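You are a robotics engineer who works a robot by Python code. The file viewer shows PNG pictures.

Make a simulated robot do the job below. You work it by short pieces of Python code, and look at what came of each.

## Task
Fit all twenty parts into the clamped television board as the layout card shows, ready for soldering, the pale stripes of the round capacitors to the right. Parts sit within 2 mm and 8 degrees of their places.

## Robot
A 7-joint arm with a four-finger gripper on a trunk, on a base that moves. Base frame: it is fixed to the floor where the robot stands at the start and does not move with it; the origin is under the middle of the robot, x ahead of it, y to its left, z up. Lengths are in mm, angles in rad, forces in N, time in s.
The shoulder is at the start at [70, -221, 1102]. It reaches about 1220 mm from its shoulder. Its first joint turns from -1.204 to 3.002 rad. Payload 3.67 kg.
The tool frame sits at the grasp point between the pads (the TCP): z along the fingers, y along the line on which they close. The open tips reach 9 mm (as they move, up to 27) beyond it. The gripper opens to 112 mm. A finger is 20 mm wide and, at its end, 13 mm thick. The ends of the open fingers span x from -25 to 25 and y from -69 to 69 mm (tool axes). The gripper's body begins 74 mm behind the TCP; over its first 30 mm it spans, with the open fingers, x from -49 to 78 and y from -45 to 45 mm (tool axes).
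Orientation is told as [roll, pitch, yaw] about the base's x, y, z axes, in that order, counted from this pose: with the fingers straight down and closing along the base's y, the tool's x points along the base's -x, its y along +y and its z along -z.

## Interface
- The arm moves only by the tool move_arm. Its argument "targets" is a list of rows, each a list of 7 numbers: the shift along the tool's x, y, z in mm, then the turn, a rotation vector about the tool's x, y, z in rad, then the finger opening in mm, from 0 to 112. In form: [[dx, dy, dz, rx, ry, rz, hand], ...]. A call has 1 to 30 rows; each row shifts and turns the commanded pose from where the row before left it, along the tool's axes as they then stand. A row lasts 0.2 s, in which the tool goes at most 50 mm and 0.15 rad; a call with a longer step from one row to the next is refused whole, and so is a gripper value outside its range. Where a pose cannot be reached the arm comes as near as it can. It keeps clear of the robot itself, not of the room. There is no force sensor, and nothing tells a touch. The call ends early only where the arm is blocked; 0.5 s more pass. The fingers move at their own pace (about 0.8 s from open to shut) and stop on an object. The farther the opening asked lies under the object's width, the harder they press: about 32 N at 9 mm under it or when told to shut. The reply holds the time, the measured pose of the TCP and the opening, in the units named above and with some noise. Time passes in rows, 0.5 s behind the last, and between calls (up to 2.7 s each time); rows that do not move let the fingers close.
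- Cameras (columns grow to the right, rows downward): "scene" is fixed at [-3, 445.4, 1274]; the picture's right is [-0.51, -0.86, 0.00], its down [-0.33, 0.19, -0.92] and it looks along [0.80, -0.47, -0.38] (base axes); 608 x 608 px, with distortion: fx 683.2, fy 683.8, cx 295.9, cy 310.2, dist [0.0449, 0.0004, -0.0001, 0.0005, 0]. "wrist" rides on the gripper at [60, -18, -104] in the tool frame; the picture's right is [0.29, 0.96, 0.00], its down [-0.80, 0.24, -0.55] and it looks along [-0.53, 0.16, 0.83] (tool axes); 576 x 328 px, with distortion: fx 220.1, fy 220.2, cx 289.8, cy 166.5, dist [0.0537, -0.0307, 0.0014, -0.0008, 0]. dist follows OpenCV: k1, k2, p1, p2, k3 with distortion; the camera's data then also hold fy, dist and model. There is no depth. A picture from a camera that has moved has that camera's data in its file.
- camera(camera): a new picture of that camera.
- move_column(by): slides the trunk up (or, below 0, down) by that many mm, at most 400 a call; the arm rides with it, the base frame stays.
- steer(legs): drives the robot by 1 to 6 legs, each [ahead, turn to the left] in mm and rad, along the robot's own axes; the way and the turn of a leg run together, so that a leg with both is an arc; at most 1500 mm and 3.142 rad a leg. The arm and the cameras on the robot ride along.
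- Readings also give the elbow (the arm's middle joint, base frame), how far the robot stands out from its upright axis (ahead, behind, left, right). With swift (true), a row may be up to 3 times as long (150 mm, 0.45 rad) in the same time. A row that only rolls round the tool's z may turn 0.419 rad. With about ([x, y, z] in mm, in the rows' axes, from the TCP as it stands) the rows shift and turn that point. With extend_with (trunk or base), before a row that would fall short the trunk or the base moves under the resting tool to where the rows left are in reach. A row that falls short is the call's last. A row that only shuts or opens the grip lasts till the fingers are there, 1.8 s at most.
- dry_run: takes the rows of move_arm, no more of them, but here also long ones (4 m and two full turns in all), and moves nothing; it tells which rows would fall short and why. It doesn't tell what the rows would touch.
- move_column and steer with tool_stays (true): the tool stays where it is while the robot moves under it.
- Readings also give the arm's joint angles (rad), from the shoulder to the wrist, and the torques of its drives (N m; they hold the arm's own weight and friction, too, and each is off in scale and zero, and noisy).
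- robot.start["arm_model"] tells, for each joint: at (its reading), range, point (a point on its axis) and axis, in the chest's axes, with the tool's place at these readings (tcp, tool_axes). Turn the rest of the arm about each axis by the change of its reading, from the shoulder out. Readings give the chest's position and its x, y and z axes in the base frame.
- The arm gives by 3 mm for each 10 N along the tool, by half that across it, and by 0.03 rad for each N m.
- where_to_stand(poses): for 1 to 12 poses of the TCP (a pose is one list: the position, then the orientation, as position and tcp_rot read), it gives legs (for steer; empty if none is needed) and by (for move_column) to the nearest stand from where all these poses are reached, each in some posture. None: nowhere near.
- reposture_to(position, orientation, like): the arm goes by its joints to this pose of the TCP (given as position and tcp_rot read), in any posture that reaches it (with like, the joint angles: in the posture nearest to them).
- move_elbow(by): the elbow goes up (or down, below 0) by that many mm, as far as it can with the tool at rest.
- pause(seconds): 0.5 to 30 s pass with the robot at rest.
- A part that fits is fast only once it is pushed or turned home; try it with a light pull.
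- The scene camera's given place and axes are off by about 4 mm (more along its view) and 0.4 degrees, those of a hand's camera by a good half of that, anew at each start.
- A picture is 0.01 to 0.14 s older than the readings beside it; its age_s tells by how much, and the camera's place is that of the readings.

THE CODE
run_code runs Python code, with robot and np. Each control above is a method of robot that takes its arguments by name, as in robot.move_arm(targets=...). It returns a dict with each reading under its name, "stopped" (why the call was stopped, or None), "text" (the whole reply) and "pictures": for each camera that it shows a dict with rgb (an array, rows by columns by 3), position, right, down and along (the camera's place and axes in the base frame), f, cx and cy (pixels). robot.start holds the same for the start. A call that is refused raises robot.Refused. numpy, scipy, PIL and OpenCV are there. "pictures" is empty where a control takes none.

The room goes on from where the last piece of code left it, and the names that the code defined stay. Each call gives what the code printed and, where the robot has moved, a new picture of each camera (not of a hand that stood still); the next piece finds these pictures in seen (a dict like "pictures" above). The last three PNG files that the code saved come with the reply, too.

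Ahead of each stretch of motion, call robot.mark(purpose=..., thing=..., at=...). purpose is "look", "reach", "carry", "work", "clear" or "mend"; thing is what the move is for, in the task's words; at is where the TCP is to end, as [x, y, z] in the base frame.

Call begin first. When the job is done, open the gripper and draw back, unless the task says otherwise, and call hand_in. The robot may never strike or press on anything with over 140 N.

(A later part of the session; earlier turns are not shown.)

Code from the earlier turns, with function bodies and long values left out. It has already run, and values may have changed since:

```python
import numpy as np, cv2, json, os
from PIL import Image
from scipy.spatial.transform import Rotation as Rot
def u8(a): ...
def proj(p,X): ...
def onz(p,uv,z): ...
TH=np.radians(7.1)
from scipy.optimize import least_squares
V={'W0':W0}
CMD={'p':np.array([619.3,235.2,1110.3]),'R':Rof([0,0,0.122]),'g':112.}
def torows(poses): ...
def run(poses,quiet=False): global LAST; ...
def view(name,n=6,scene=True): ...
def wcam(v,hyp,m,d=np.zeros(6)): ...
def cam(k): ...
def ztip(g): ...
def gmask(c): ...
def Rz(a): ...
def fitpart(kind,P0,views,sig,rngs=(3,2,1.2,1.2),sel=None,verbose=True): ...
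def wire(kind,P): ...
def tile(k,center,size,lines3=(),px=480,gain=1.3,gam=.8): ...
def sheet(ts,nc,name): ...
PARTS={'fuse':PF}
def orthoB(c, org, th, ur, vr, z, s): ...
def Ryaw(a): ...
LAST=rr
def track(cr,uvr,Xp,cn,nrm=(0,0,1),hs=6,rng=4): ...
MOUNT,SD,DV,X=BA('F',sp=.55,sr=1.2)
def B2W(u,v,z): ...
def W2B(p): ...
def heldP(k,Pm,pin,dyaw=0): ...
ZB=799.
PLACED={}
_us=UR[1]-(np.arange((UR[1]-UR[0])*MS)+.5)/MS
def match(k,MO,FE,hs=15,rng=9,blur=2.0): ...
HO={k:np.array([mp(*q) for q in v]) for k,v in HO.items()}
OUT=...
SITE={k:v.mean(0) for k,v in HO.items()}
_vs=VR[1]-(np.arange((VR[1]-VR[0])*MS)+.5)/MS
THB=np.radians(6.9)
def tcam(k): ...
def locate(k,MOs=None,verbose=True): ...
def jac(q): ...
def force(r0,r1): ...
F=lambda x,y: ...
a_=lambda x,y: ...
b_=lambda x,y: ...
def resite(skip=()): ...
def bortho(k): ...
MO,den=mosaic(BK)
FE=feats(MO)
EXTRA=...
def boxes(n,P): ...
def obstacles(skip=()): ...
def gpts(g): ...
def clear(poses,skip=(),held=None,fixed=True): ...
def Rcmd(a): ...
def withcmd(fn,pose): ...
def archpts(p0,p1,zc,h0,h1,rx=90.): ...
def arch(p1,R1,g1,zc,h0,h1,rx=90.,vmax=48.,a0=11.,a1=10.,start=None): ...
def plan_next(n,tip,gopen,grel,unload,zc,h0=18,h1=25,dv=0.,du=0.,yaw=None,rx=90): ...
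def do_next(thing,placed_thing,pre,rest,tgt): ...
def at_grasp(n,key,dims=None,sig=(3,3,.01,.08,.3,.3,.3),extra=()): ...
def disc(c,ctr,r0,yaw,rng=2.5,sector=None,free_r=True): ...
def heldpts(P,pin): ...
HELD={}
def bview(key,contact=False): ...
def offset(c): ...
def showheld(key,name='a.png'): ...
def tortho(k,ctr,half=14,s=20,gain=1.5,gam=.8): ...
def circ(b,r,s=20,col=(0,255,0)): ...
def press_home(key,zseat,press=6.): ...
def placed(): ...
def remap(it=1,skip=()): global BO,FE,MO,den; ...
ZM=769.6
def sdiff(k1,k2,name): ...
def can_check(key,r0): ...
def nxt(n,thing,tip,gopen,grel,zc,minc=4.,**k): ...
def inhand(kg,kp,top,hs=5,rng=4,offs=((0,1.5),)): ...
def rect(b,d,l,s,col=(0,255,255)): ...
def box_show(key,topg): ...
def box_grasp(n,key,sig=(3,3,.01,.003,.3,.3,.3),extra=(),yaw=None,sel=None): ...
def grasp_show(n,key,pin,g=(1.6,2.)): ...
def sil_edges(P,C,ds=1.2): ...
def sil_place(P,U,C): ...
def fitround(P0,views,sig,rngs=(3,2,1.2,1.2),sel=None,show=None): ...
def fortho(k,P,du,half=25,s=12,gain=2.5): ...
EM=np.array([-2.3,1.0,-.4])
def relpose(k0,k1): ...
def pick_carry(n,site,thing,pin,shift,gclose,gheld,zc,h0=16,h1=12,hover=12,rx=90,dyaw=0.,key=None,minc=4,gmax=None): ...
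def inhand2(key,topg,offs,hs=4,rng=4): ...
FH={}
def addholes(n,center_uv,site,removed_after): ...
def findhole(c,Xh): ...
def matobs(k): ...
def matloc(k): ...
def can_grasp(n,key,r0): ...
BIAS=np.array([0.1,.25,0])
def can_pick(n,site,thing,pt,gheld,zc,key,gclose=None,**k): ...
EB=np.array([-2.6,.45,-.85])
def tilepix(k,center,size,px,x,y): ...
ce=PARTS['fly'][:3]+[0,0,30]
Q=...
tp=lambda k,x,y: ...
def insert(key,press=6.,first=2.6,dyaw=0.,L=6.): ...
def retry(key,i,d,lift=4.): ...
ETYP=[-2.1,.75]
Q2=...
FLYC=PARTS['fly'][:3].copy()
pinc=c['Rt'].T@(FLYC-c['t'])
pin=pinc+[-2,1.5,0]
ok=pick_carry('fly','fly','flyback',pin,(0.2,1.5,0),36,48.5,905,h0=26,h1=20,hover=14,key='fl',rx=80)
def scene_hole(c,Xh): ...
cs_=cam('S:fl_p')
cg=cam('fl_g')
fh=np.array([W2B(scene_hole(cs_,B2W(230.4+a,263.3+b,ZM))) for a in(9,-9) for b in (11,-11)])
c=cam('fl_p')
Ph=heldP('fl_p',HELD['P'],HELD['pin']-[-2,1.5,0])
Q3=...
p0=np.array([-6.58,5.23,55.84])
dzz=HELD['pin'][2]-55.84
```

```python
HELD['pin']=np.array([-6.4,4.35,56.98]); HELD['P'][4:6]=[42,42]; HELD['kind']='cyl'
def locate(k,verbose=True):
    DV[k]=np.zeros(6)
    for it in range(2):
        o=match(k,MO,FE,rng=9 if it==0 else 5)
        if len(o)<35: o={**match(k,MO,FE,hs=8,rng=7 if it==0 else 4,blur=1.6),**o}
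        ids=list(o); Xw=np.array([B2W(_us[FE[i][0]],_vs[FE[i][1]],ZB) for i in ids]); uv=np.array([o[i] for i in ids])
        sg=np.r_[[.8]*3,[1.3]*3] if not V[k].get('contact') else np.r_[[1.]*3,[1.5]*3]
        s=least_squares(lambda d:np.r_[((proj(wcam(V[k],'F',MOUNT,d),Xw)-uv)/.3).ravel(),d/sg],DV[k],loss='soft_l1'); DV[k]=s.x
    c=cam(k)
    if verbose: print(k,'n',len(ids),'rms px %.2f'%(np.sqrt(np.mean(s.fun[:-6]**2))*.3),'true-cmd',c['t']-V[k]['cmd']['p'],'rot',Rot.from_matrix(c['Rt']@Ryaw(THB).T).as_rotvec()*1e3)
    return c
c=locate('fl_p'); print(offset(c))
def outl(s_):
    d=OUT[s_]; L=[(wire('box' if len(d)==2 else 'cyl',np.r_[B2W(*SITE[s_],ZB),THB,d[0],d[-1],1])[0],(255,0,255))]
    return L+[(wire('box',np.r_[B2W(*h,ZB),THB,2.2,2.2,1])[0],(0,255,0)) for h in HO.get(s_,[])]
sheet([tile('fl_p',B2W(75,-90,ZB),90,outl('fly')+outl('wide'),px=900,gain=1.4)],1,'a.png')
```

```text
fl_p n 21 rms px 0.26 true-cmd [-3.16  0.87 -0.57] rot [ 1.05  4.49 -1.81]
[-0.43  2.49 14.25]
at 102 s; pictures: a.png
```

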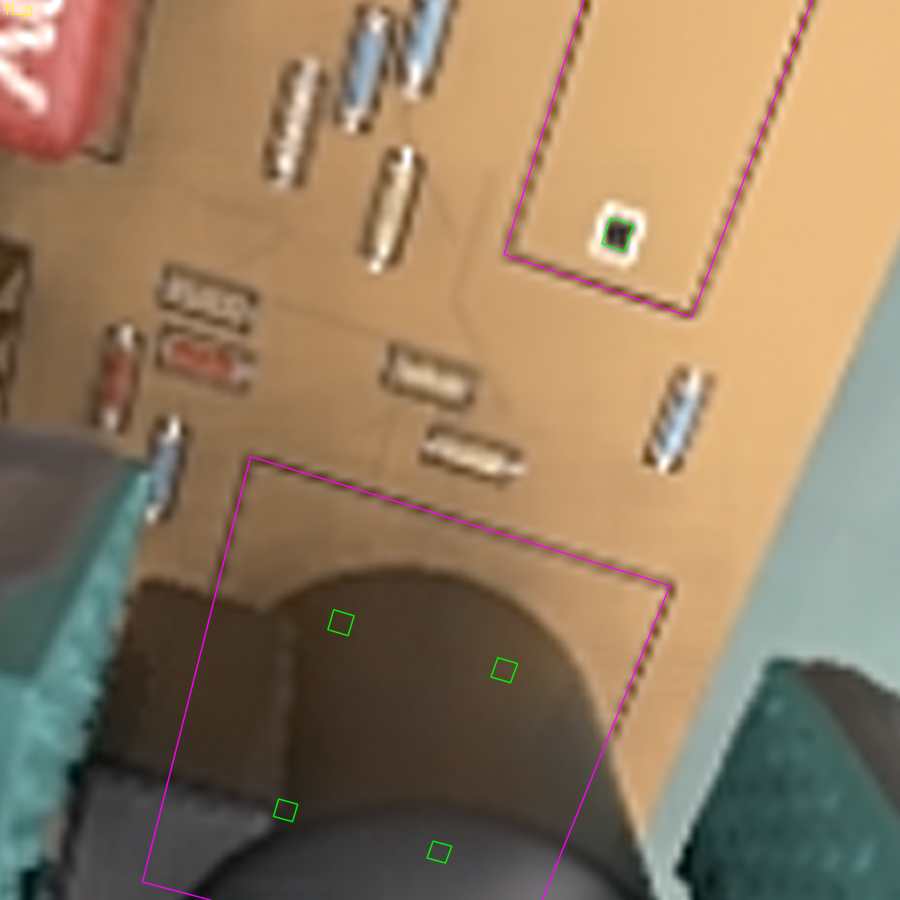

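```python
BIAS=np.array([0.15,.1,0])
ok=insert('fl',first=2.2); print(ok)
```

```text
fl_e0 n 19 rms px 0.36 true-cmd [-2.11  0.35  1.76] rot [-1.75 -1.72  0.03]
entered: offset [ 0.6  -0.52  5.01] force [ 1.09 -1.31  6.42]
fl_s n 19 rms px 0.28 true-cmd [-2.12  0.71  5.78] rot [-4.96 -1.58 -0.79]
pressed: offset [ 0.6  -0.35 -0.21] force [-1.67 -0.6  18.03] grip 50.0
True
at 104 s; pictures: scene, wrist
```

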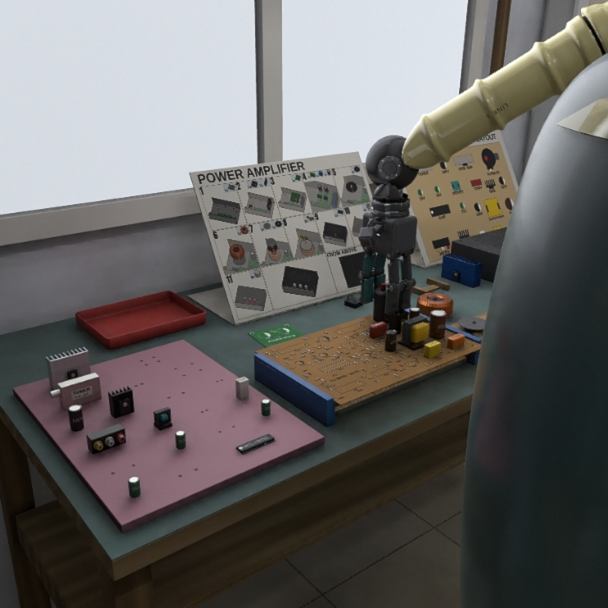

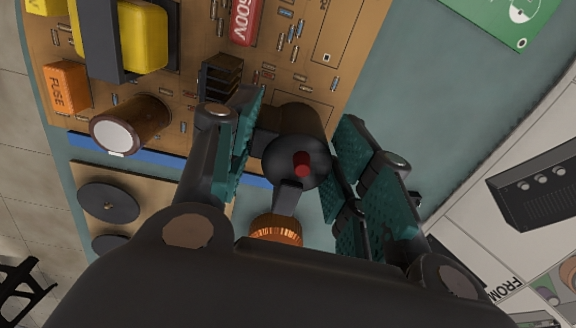

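```python
placed()
Wd=fitpart('box',np.r_[PARTS['wide'][:3],THB,18,58,50],['br_g','S:fl_s','W1'],[2,2,.05,.005,.3,.3,1]); print(W2B(Wd[:3]))
sheet([tile(k,Wd[:3]+[0,0,25],100,wire('box',Wd),px=480,gain=1.5) for k in ('br_g','S:fl_s','W1')],3,'b.png')
PARTS['wide']=np.r_[Wd[:2],ZM,THB,18,58,50]; EXTRA['wide']=[(-11.3,0,3,4.6,15,25.5)]
def nxt(n,thing,tip,gopen,grel,zc,minc=4.,grel2=None,ign=(),**k):
    P=PARTS[n]; yaw=k.pop('yaw',THB); tgt=P[:3]+Rz(yaw)@[k.pop('du',0),k.pop('dv',0),tip+ztip(gopen)]
    p1=CMD['p']+[0,0,HELD['unload']]; pre=[(p1,CMD['R'],CMD['g']),(p1,CMD['R'],float(grel))]
    rest=arch(tgt-EM,Rcmd(yaw),gopen,zc,k.pop('h0',20),k.pop('h1',25),start=pre[-1],**k)
    if grel2 is not None:
        dist=np.array([np.linalg.norm(r_[0][:2]-p1[:2]) for r_ in rest]); f=np.clip((dist/dist[-1]-.15)/.55,0,1)
        rest=[(r_[0],r_[1],float(grel if i==0 else grel2+(gopen-grel2)*f[i])) for i,r_ in enumerate(rest)]
    cl=withcmd(lambda:clear(rest),pre[-1]); print(len(rest),'rows; clearances',cl)
    if any(d<(minc if m not in(n,HELD['site'],'board','mat') else -.5 if m in('board','mat') else 1.) for m,d in cl.items() if m not in ign): print('TOO CLOSE, not moving'); return False
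    d=robot.dry_run(targets=torows(pre+rest))['text']
    if 'every row is in reach' not in d: print(d); return False
    do_next(thing,HELD['thing'],pre,rest,tgt); return True
if nxt('wide','wide heat sink',30,32,54.5,920,h0=40,h1=24,grel2=62,minc=.5,ign=('fly',)):
    view('wi_g'); c=matloc('wi_g'); pin=c['Rt'].T@(PARTS['wide'][:3]-c['t']); print(pin,c['t']-CMD['p']); grasp_show('wide','wi_g',pin,g=(1.,1.5))
```

```text
xyz [972.4  262.14 770.86] yaw 6.8 dims [15.68 58.89 47.58] rms 0.71 n [132, 209, 185]
[232.81 393.39 770.86]
18 rows; clearances {'C23': 2.0, 'fly': 2.3, 'IC3': 3.3, 'wide': 4.0}
released, opening 54.5
t 109.1 rows 18 pos [972.5, 260.4, 826.6] err [-2.2  -0.74  0.17] rot err mrad [ 2.76  4.1  -1.13] grip 31.5 stopped None
[ 0.91  0.   56.62] [-2.08  0.11 -0.22]
at 109 s; pictures: scene, wrist, b.png, a.png
```

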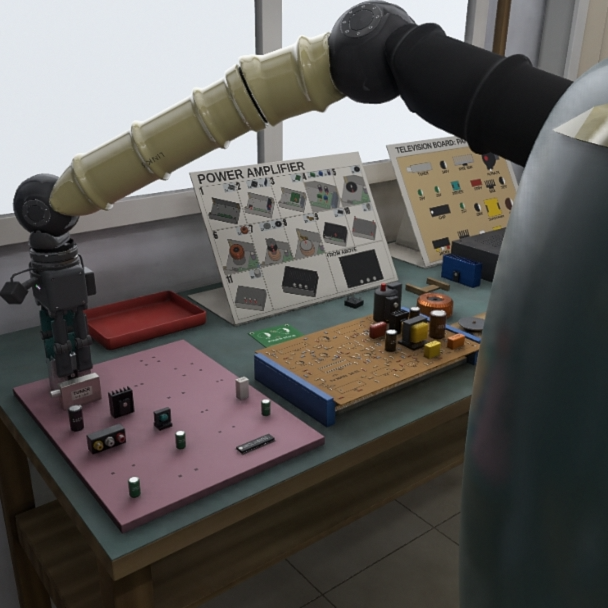

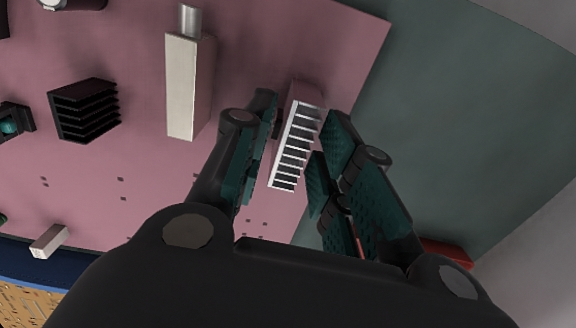

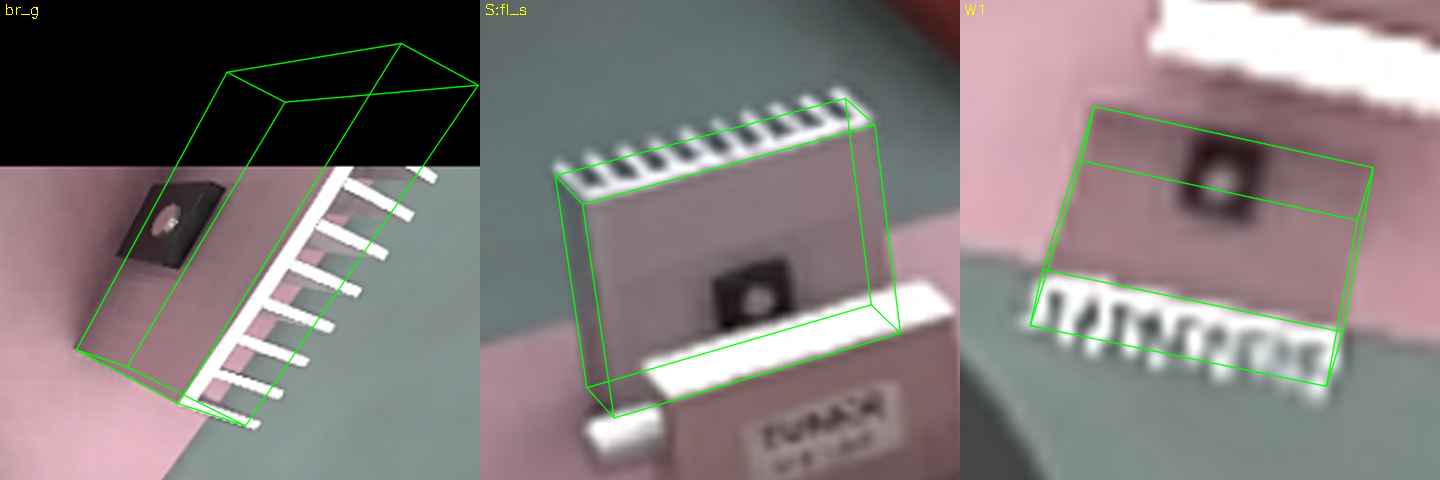

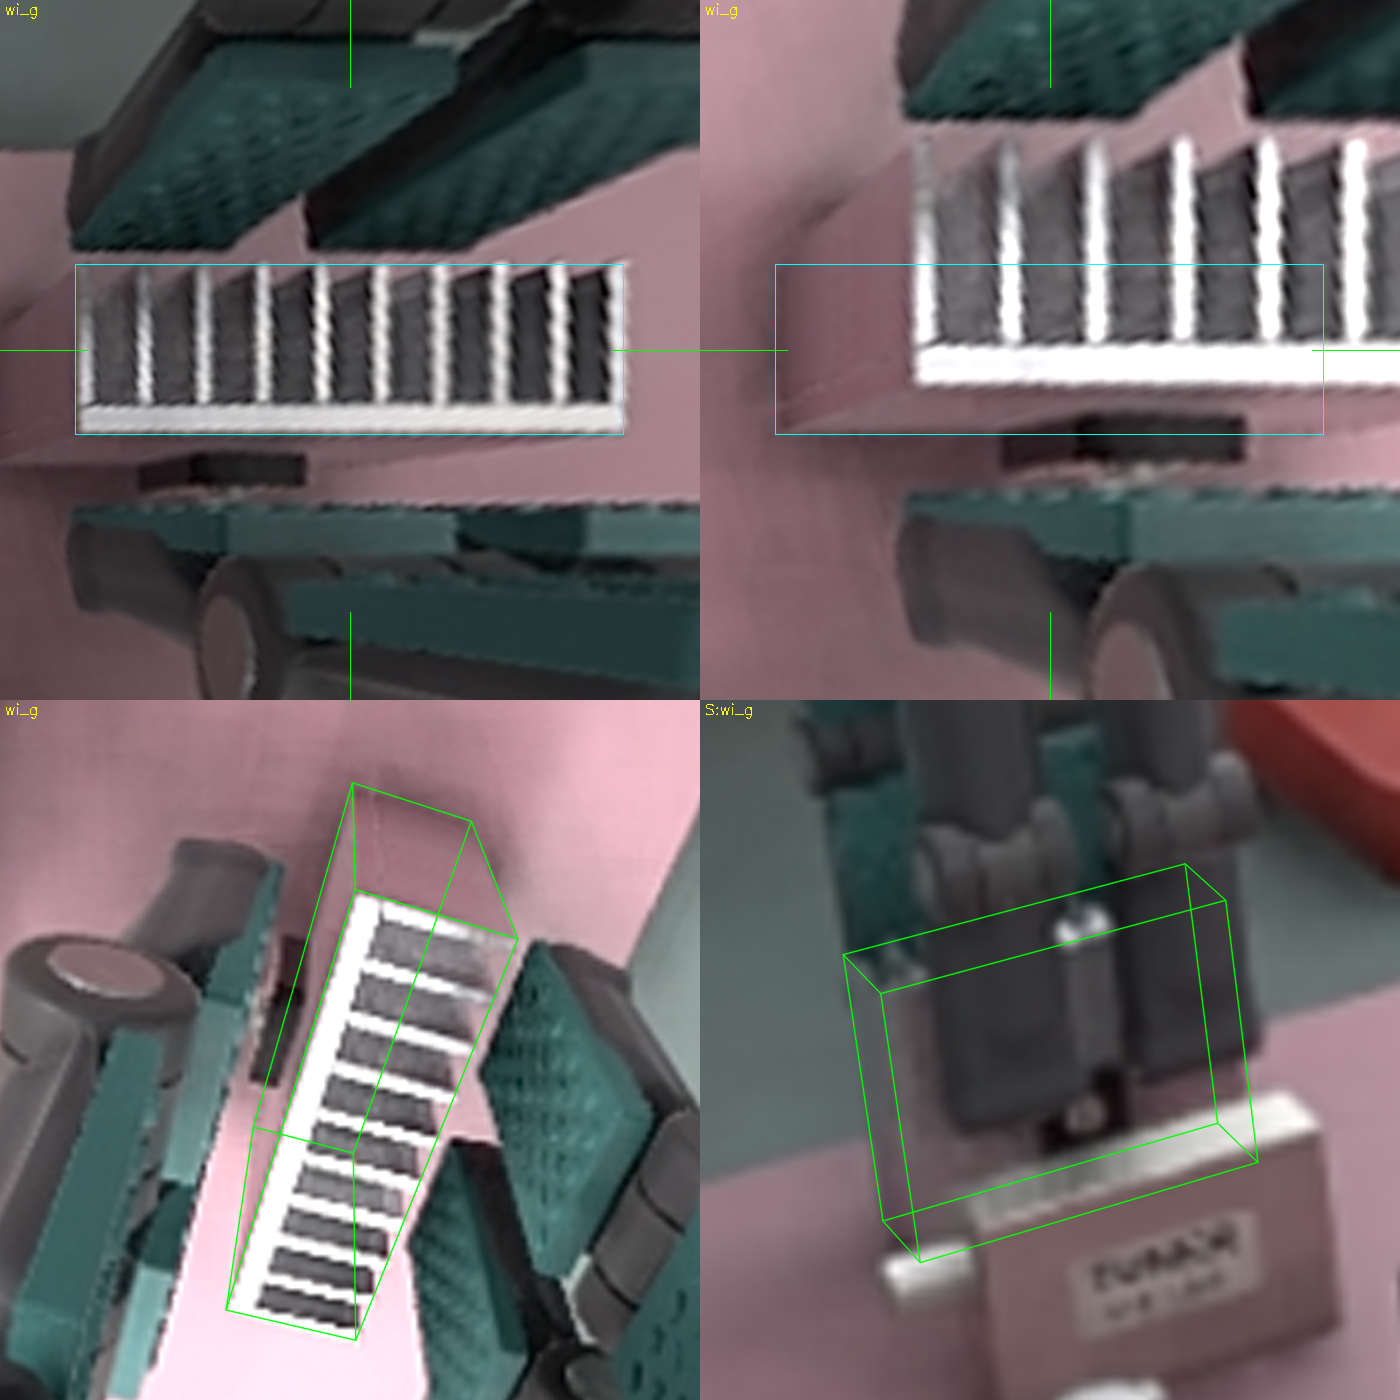

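```python
pin=np.array([.45,.28,56.9]); topg=pin-[0,0,50]; BIAS=np.array([0.05,.15,0]); EB=np.array([-2.8,.5,-.85])
if pick_carry('wide','wide','wide heat sink',pin,(0,0,0),6,18,900,h0=28,h1=16,key='wi'):
    c=bview('wi_p'); HELD['pin'][:2]=inhand2('wi',topg,((-12,5.5),(0,5.5),(12,5.5),(-22,5))); box_show('wi',topg)
```

```text
16 rows; clearances {'mat': -0.0, 'board': 3.7}
closed 18.1
moved [-0.01 -0.73 -0.24  0.97 -0.06 -0.42] n 62
pin after closing [ 1.12  0.37 56.66]
t 113.4 rows 16 pos [876.8, -190.2, 866.9] err [-3.13  0.22 -0.05] rot err mrad [ 4.75  4.34 -1.13] grip 18.1 stopped None
wi_p n 45 rms px 0.32 true-cmd [-2.04  0.22 -0.98] rot [ 1.44  2.63 -2.66]
  centre [ 0.85 -1.73] q 0.95
  centre [ 1.05 -0.54] q 0.95
  centre [ 0.82 -1.02] q 0.89
  centre [0.84 0.8 ] q 0.97
offset [-0.51 -0.39 11.87]
at 113 s; pictures: scene, wrist, a.png
```

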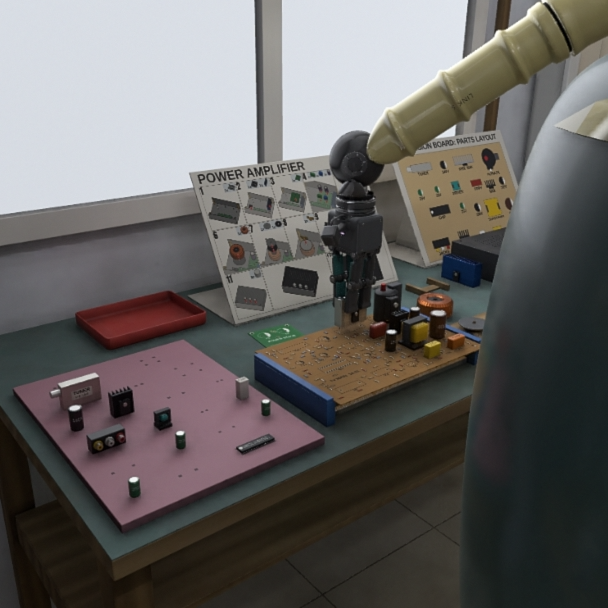

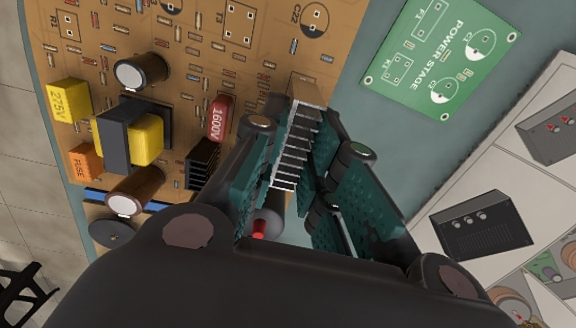

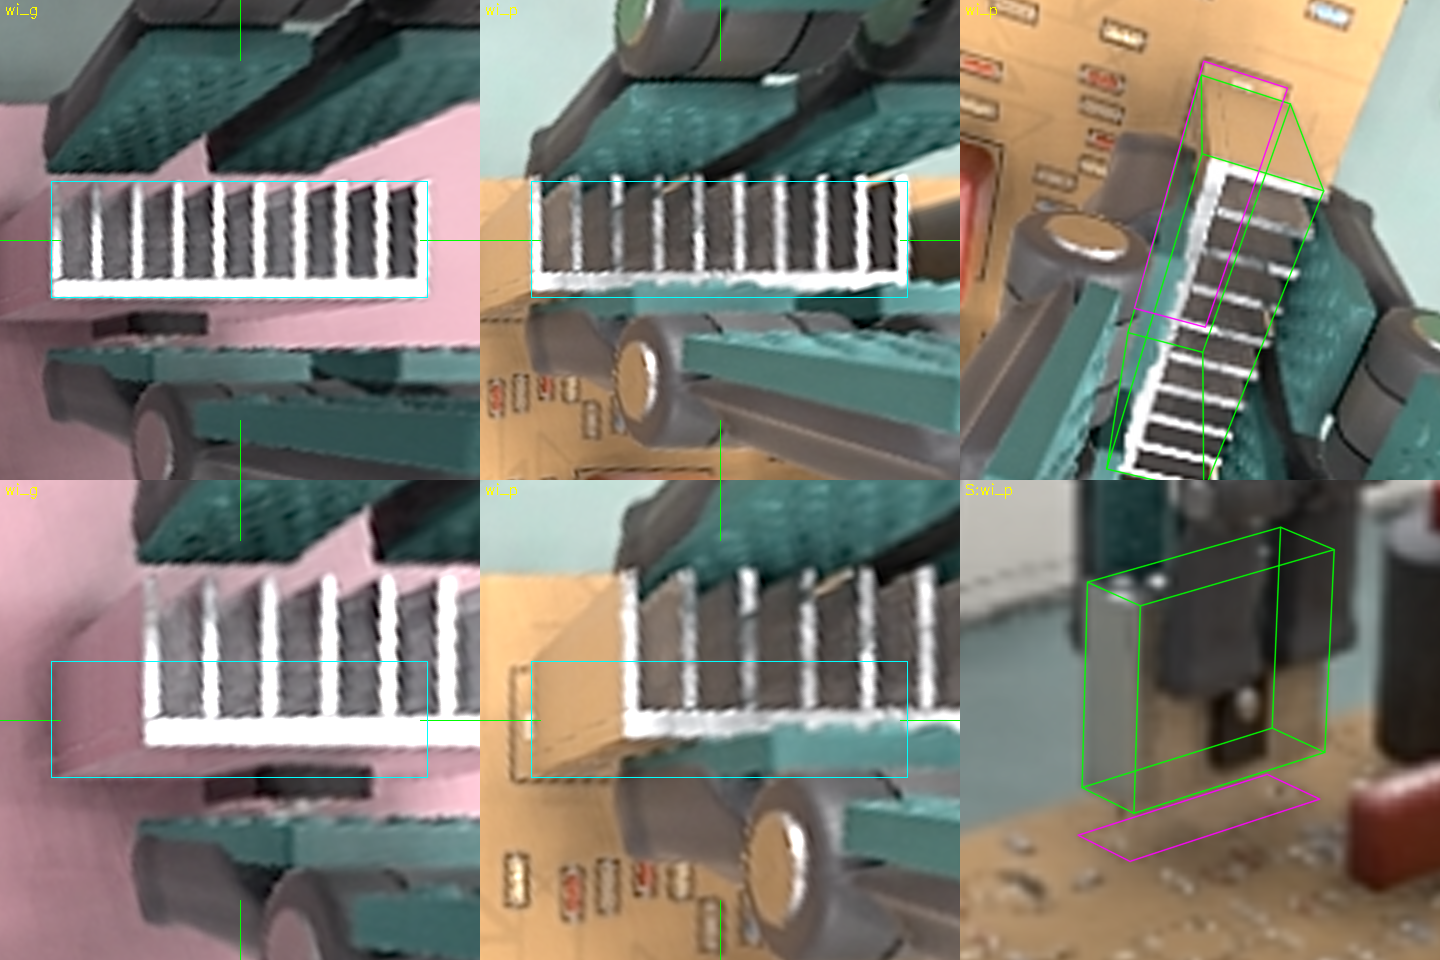

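```python
HELD['pin'][:2]=[.85,.22]; print(offset(cam('wi_p')))
ok=insert('wi',dyaw=-.002); print(ok)
PARTS['white'][4:]=[12,16,31]
Wh=fitpart('box',np.r_[PARTS['white'][:3],THB,12,16,31],['k3_g','br_g','wi_g','S:wi_p'],[2,2,.05,.005,.5,.5,1]); PARTS['white'][:2]=Wh[:2]
sheet([tile(k,Wh[:3]+[0,0,15],60,wire('box',Wh),px=400,gain=1.2) for k in ('k3_g','br_g','S:wi_p')],3,'b.png')
if ok:
    placed()
    if nxt('white','white 5W resistor',12,26,28,900,h0=26,h1=22):
        view('wh_g'); c=matloc('wh_g'); pin=c['Rt'].T@(PARTS['white'][:3]-c['t']); print(pin,c['t']-CMD['p']); grasp_show('white','wh_g',pin,g=(1.,1.5))
```

```text
[ 0.49 -0.39 11.87]
wi_e0 n 41 rms px 0.32 true-cmd [-2.42 -0.38  2.06] rot [ 0.18 -2.3  -1.73]
entered: offset [-0.47 -0.94  5.66] force [-0.08 -2.61  9.17]
NOT IN - stopping
False
  xyz [802.17  55.14 769.98] yaw 6.9 dims [11.42 15.38 29.53] rms 0.48 n [89, 89, 89, 89]
at 114 s; pictures: scene, wrist, b.png
```

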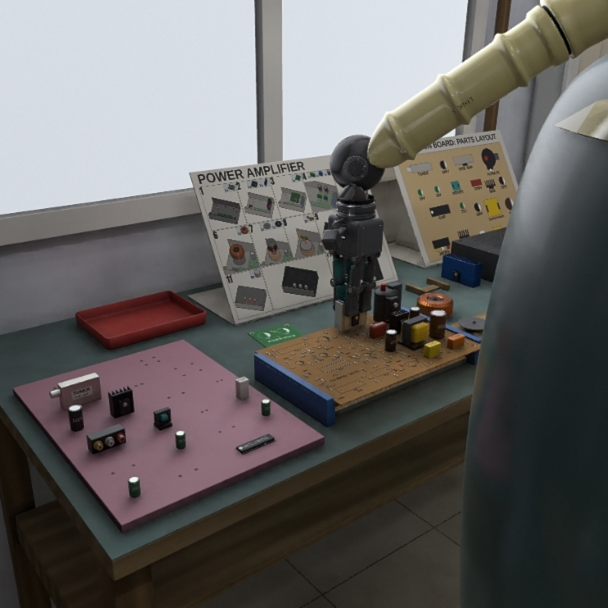

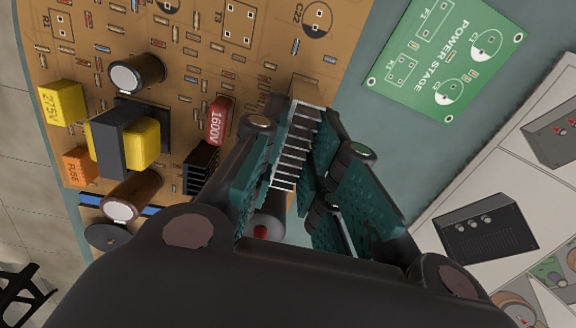

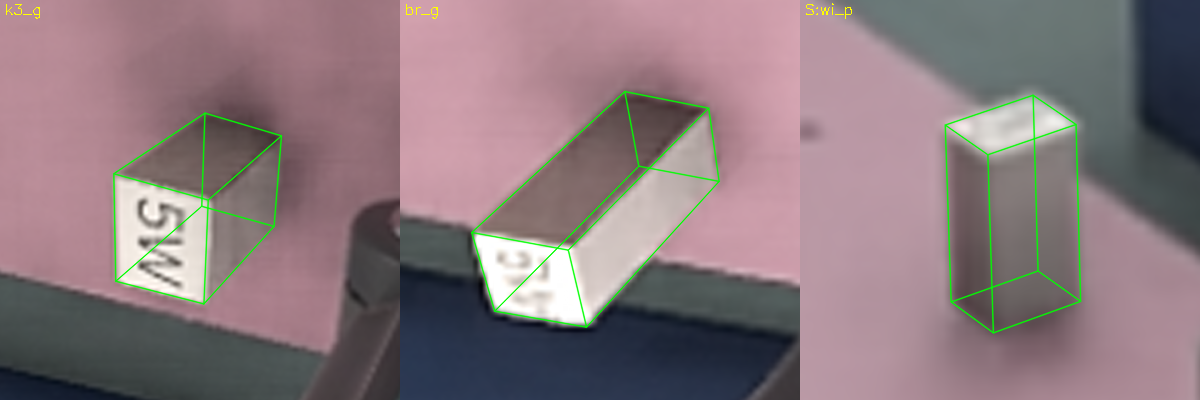

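```python
c,o,F=retry('wi',1,(.45,.95))
if o[2]<5.2: ok=press_home('wi',c['t'][2]-o[2]); print(ok)
```

```text
wi_e1 n 45 rms px 0.36 true-cmd [-2.69  0.03  1.03] rot [-3.28  1.24 -0.76]
entered: offset [-0.45  0.28  4.63] force [ 0.49 -2.15  4.09]
wi_s n 44 rms px 0.33 true-cmd [-2.11  0.04  5.57] rot [-0.2   2.16 -0.82]
pressed: offset [ 0.09  0.4  -0.42] force [-0.9  -3.01 13.78] grip 18.1
True
at 116 s; pictures: scene, wrist
```

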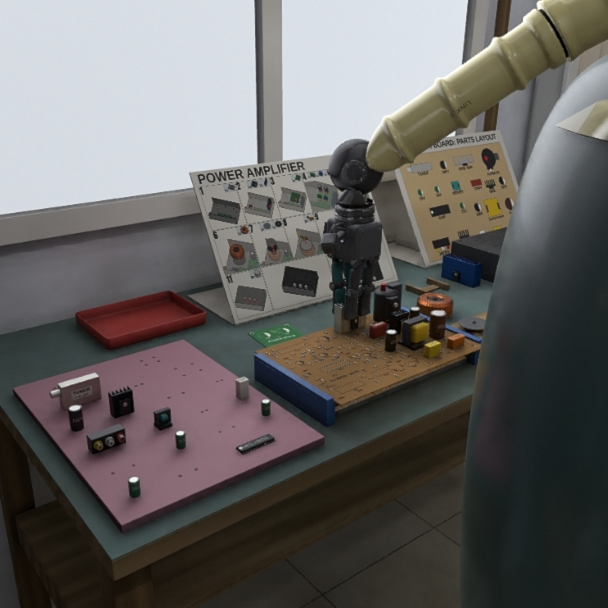

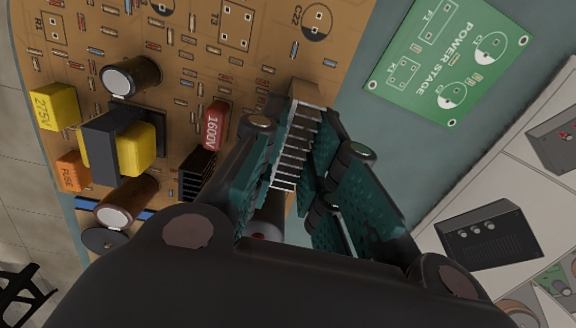

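```python
placed(); PARTS['white'][4:]=[12,16,30]; EM=np.array([-2.3,.9,-.9])
if nxt('white','white 5W resistor',12,26,28,900,h0=26,h1=22,dv=.9):
    view('wh_g'); c=matloc('wh_g'); pin=c['Rt'].T@(PARTS['white'][:3]-c['t']); print(pin,c['t']-CMD['p']); grasp_show('white','wh_g',pin,g=(1.,1.5))
```

```text
12 rows; clearances {'wide': 4.1, 'white': 6.1, 'mat': 11.7}
released, opening 28.4
t 119.6 rows 12 pos [802.9, 55.6, 809.3] err [-1.47  0.46  0.17] rot err mrad [1.01 1.88 0.87] grip 26.3 stopped None
matloc ['h_trafo0', 'h_trafo1', 'h_trafo2', 'h_trafo3', 'green3', 'h_sink21'] [-0.72  0.5  -0.24  0.01  0.16  0.59]
[-1.66  0.19 39.16] [-2.55  1.68 -0.38]
at 120 s; pictures: scene, wrist, a.png
```

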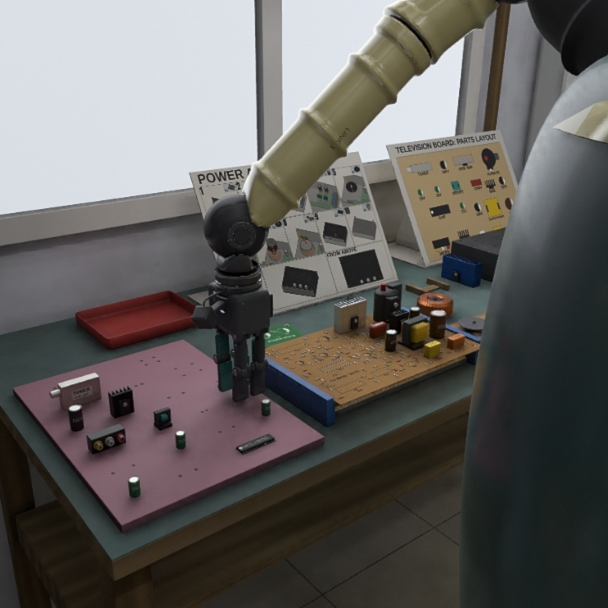

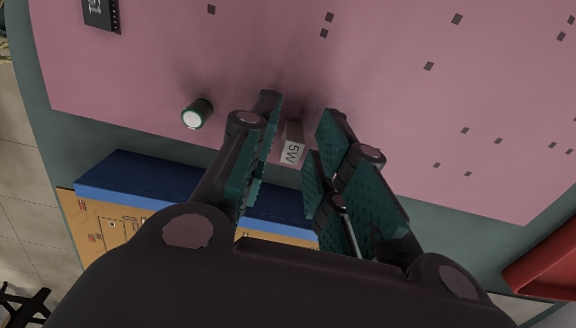

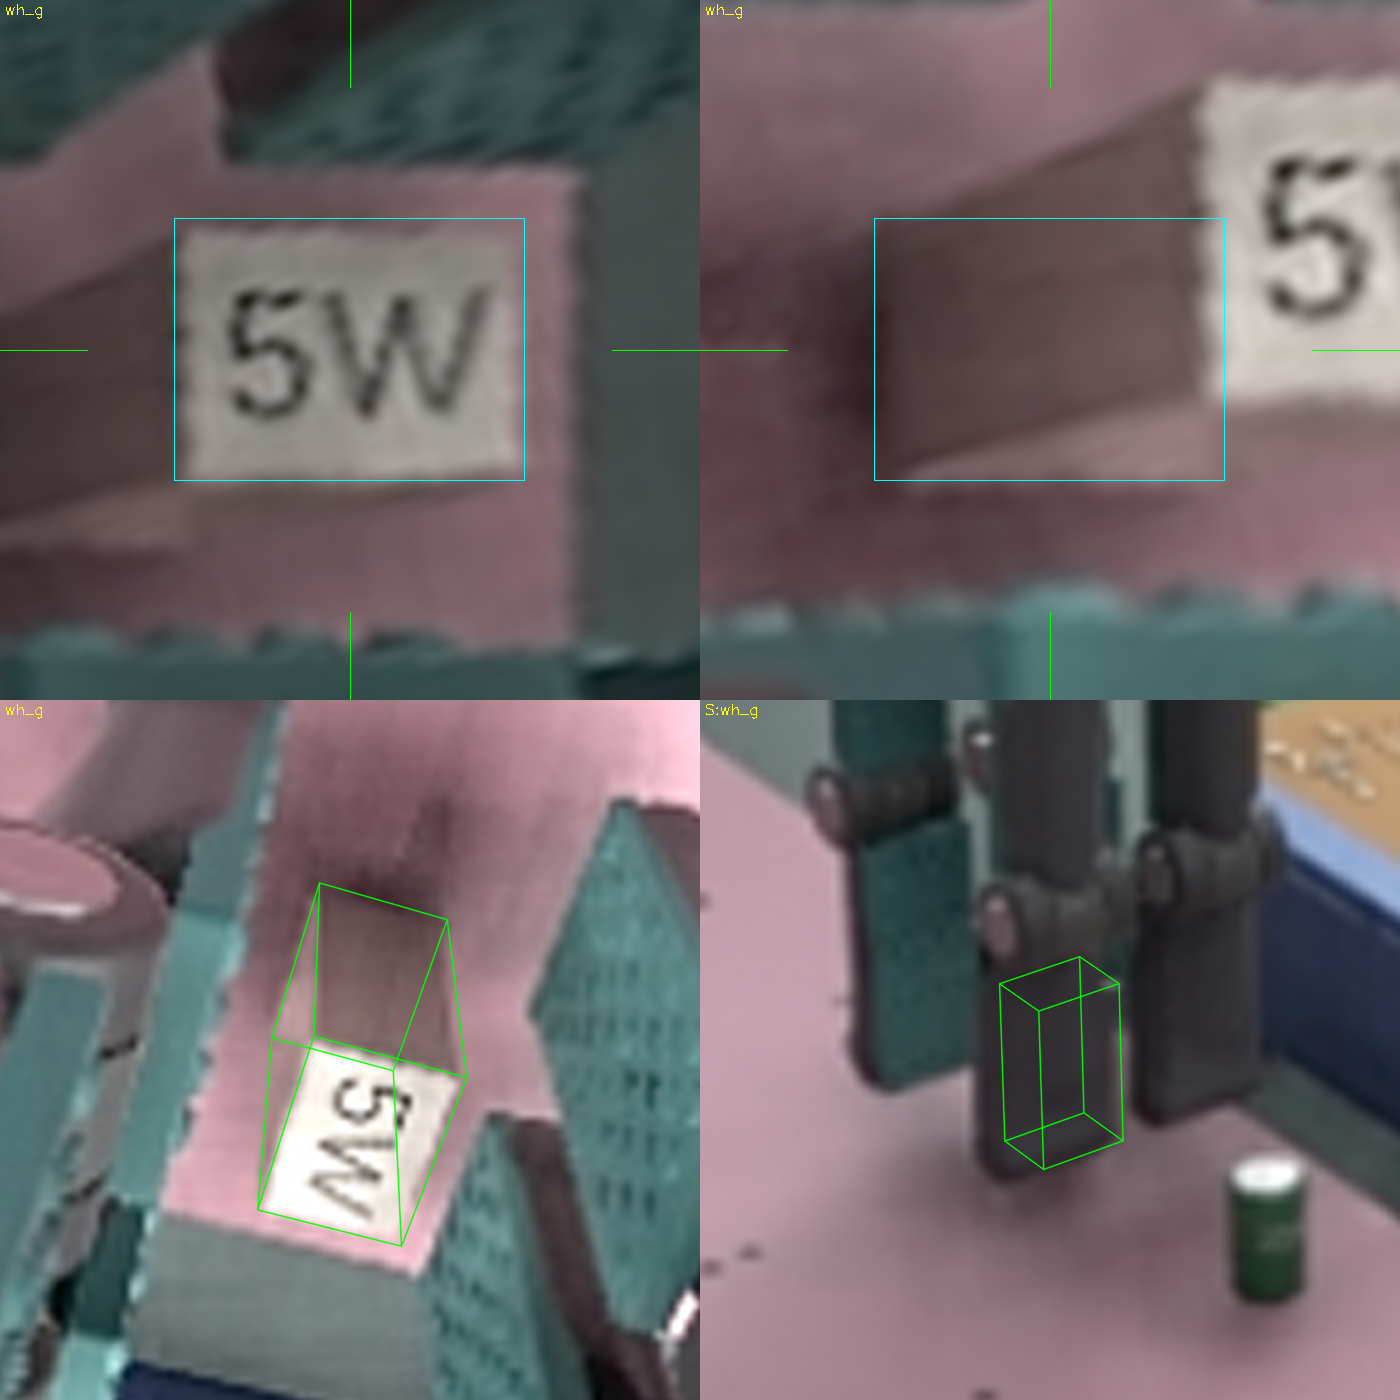

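```python
import time; t0=time.time()
V['wh_g']['placed']=list(PLACED)
BK=['b1','b2','b3','fu_p','fu_s2','k3_p','k3_s','k3_g','ye_p','re_p','k2_p','wi_p','tr_g','W1','W0','S:S0']
remap(2,skip=tuple(PLACED)); print(time.time()-t0)
Image.fromarray(u8(cv2.resize(MO[:,:640],None,fx=2,fy=2,interpolation=cv2.INTER_CUBIC)*[190,145,85])).save('b.png')
pin=np.array([-1.9,0.,39.16]); topg=pin-[0,0,30]
if pick_carry('white','white','white 5W resistor',pin,(0,0,0),1,12,868,h0=24,h1=14,key='wh'):
    c=bview('wh_p'); HELD['pin'][:2]=inhand2('wh',topg,((-2.5,1.8),(0,1.8),(3,1.8))); box_show('wh',topg)
```

```text
n 1407 rms 0.49 mount [ 0.91 -1.84  1.08  1.3  -4.65  0.84] +- [0.19 0.17 0.57 0.7  0.74 0.7 ] tips [ 8.97 26.21] scene [-0.06 -6.27  0.86 -4.9  -1.49 -2.39] ZB 797.51 +- 0.60
n 1403 rms 0.49 mount [ 0.91 -1.84  1.08  1.28 -4.63  0.85] +- [0.19 0.17 0.57 0.71 0.74 0.69] tips [ 8.97 26.2 ] scene [ 0.07 -6.24  0.81 -4.92 -1.47 -2.47] ZB 797.49 +- 0.60
tuner [0.16 0.16] [-0.09 -0.07] | C22 [0.04 0.03] [0.01 0.01] | C11 [-0.    0.02] [ 0.05 -0.09] | C12 [0.   0.02] [-0.03  0.11] | driver [-0.01  0.03] [0.08 0.06] | C13 [-0.07 -0.02] [0.08 0.19] | jacks [-0.02 -0.08] [ 0.16 -0.01] | IC2 [-0.02  0.05] [0.06 0.15] | white [0.07 0.01] [ 0.09 -0.08] | chip [0.   0.03]  | 
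55.4638786315918
12 rows; clearances {'mat': -0.3, 'board': 3.7, 'yellow': 12.5, 'trafo': 14.8}
closed 11.9
moved [ 0.16 -0.26 -0.22  0.69 -0.03 -0.13] n 59
pin after closing [-1.65 -0.13 38.93]
t 122.9 rows 12 pos [721.1, -194.2, 847.6] err [-2.25 -1.69 -1.68] rot err mrad [1.01 1.88 0.87] grip 11.9 stopped None
wh_p n 110 rms px 0.25 true-cmd [-2.49  0.   -0.71] rot [-0.16  1.56 -0.62]
  centre [-1.85 -0.06] q 0.89
  centre [-1.89 -0.12] q 0.92
  centre [-1.8  -0.07] q 0.88
offset [ 0.3  -0.59 12.14]
at 123 s; pictures: scene, wrist, b.png, a.png
```

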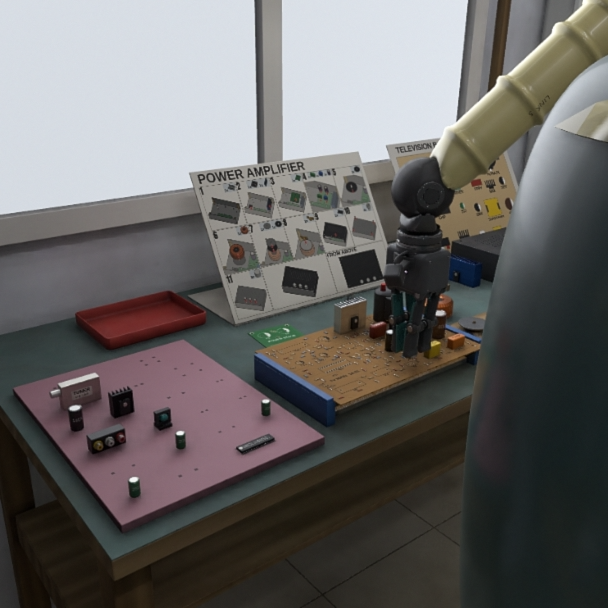

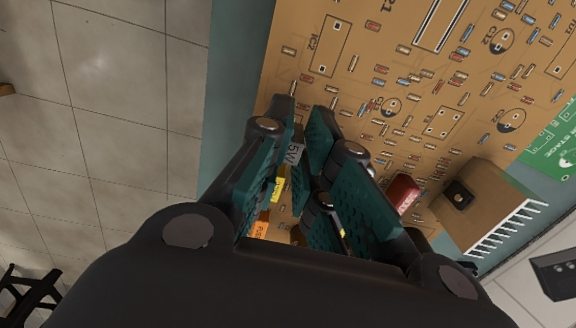

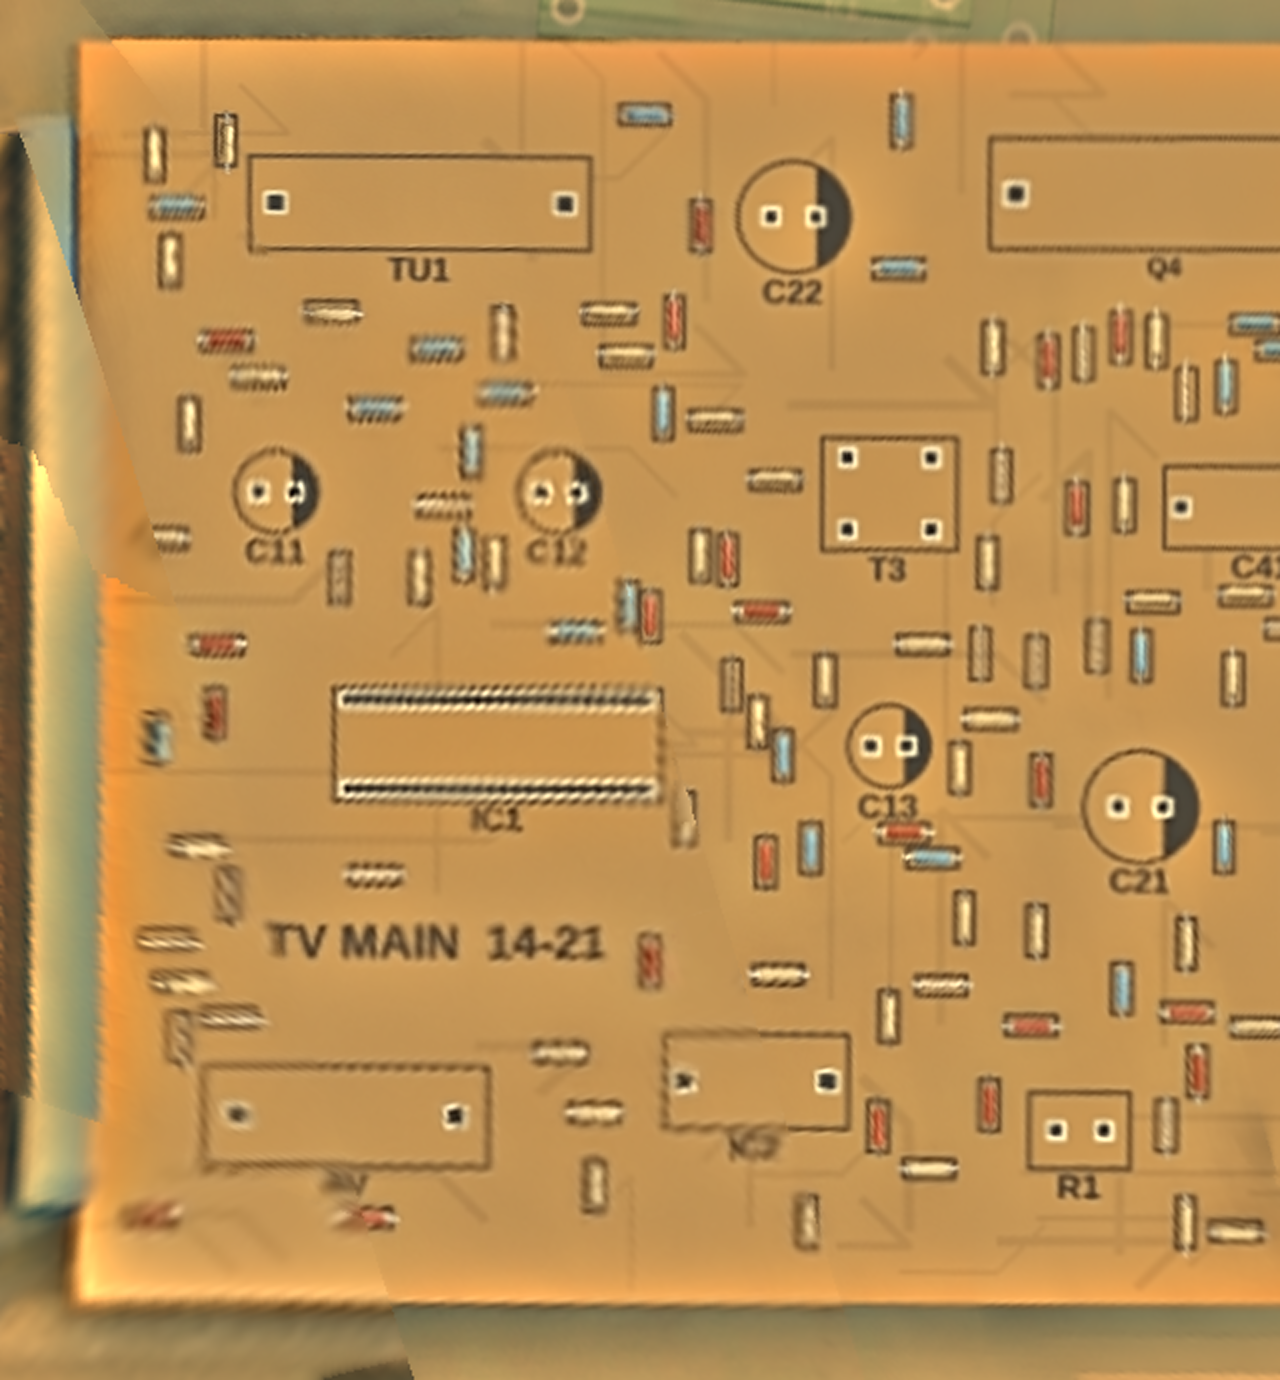

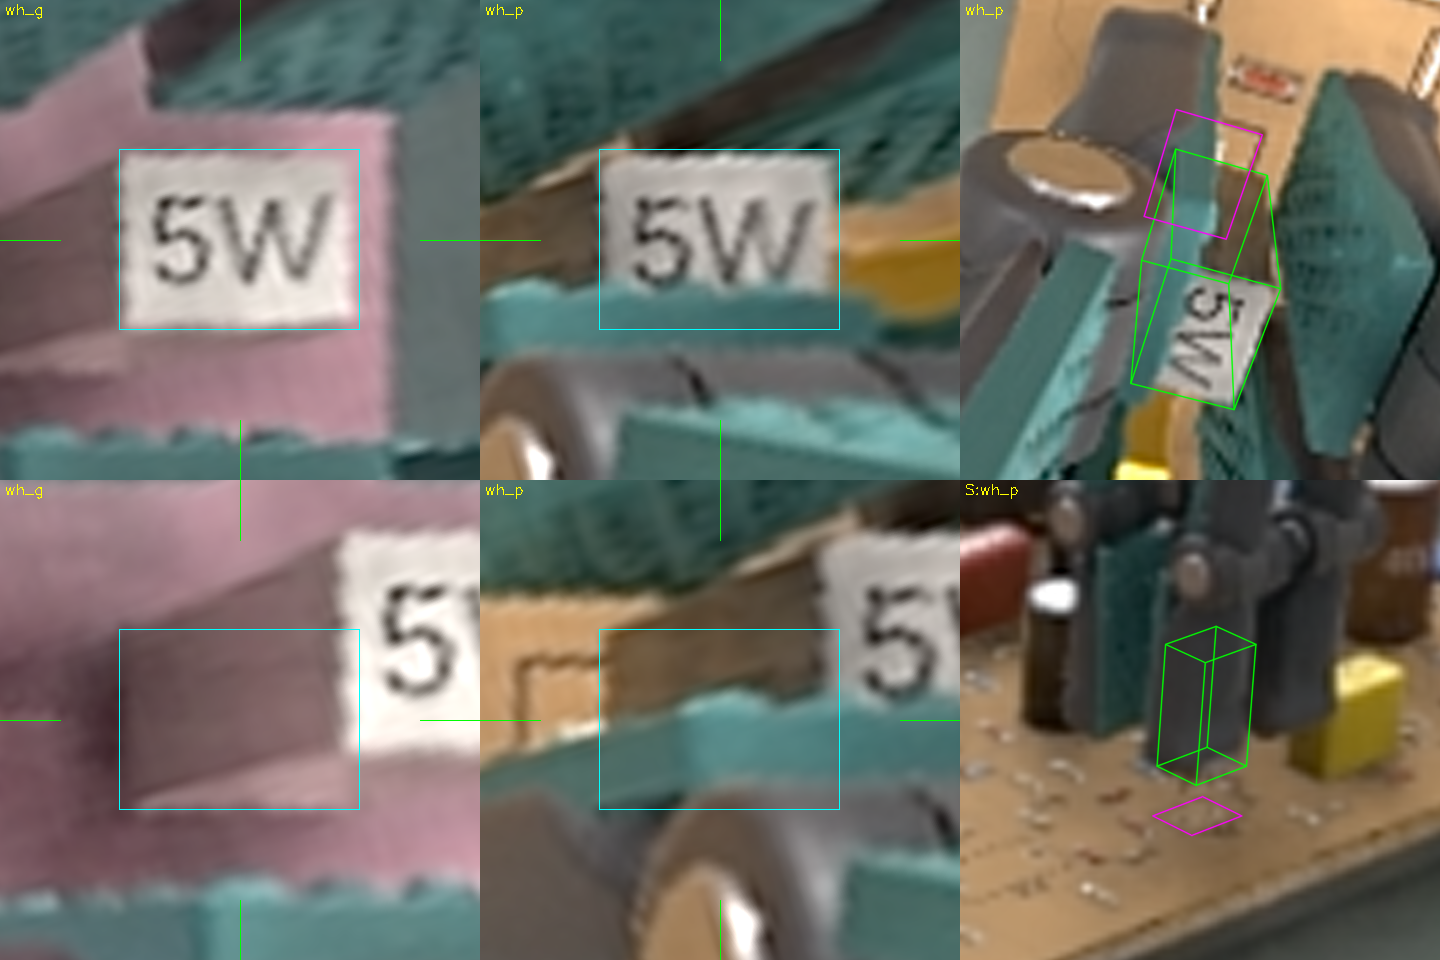

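```python
ETYP=[-2.1,.5]
ok=insert('wh'); print(ok)
Dp=np.r_[B2W(38.3,339.6,ZM),THB,18,22,26]; ce=Dp[:3]+[0,0,12]
sheet([tile(k,ce,56,wire('box',Dp),px=480,gain=2.5) for k in ['S:wh_p','ye_g','k2_g','br_g','wi_g','or_g']],3,'a.png')
```

```text
wh_e0 n 105 rms px 0.30 true-cmd [-2.57  0.39  0.53] rot [-0.78 -2.95 -0.71]
entered: offset [-0.38  0.12  4.13] force [ 1.18 -0.97  4.93]
wh_s n 101 rms px 0.28 true-cmd [-2.19  0.44  5.95] rot [-4.86  0.17 -0.19]
pressed: offset [-0.14 -0.02 -0.04] force [ 0.09 -1.2  19.14] grip 11.9
True
at 125 s; pictures: scene, wrist, a.png
```

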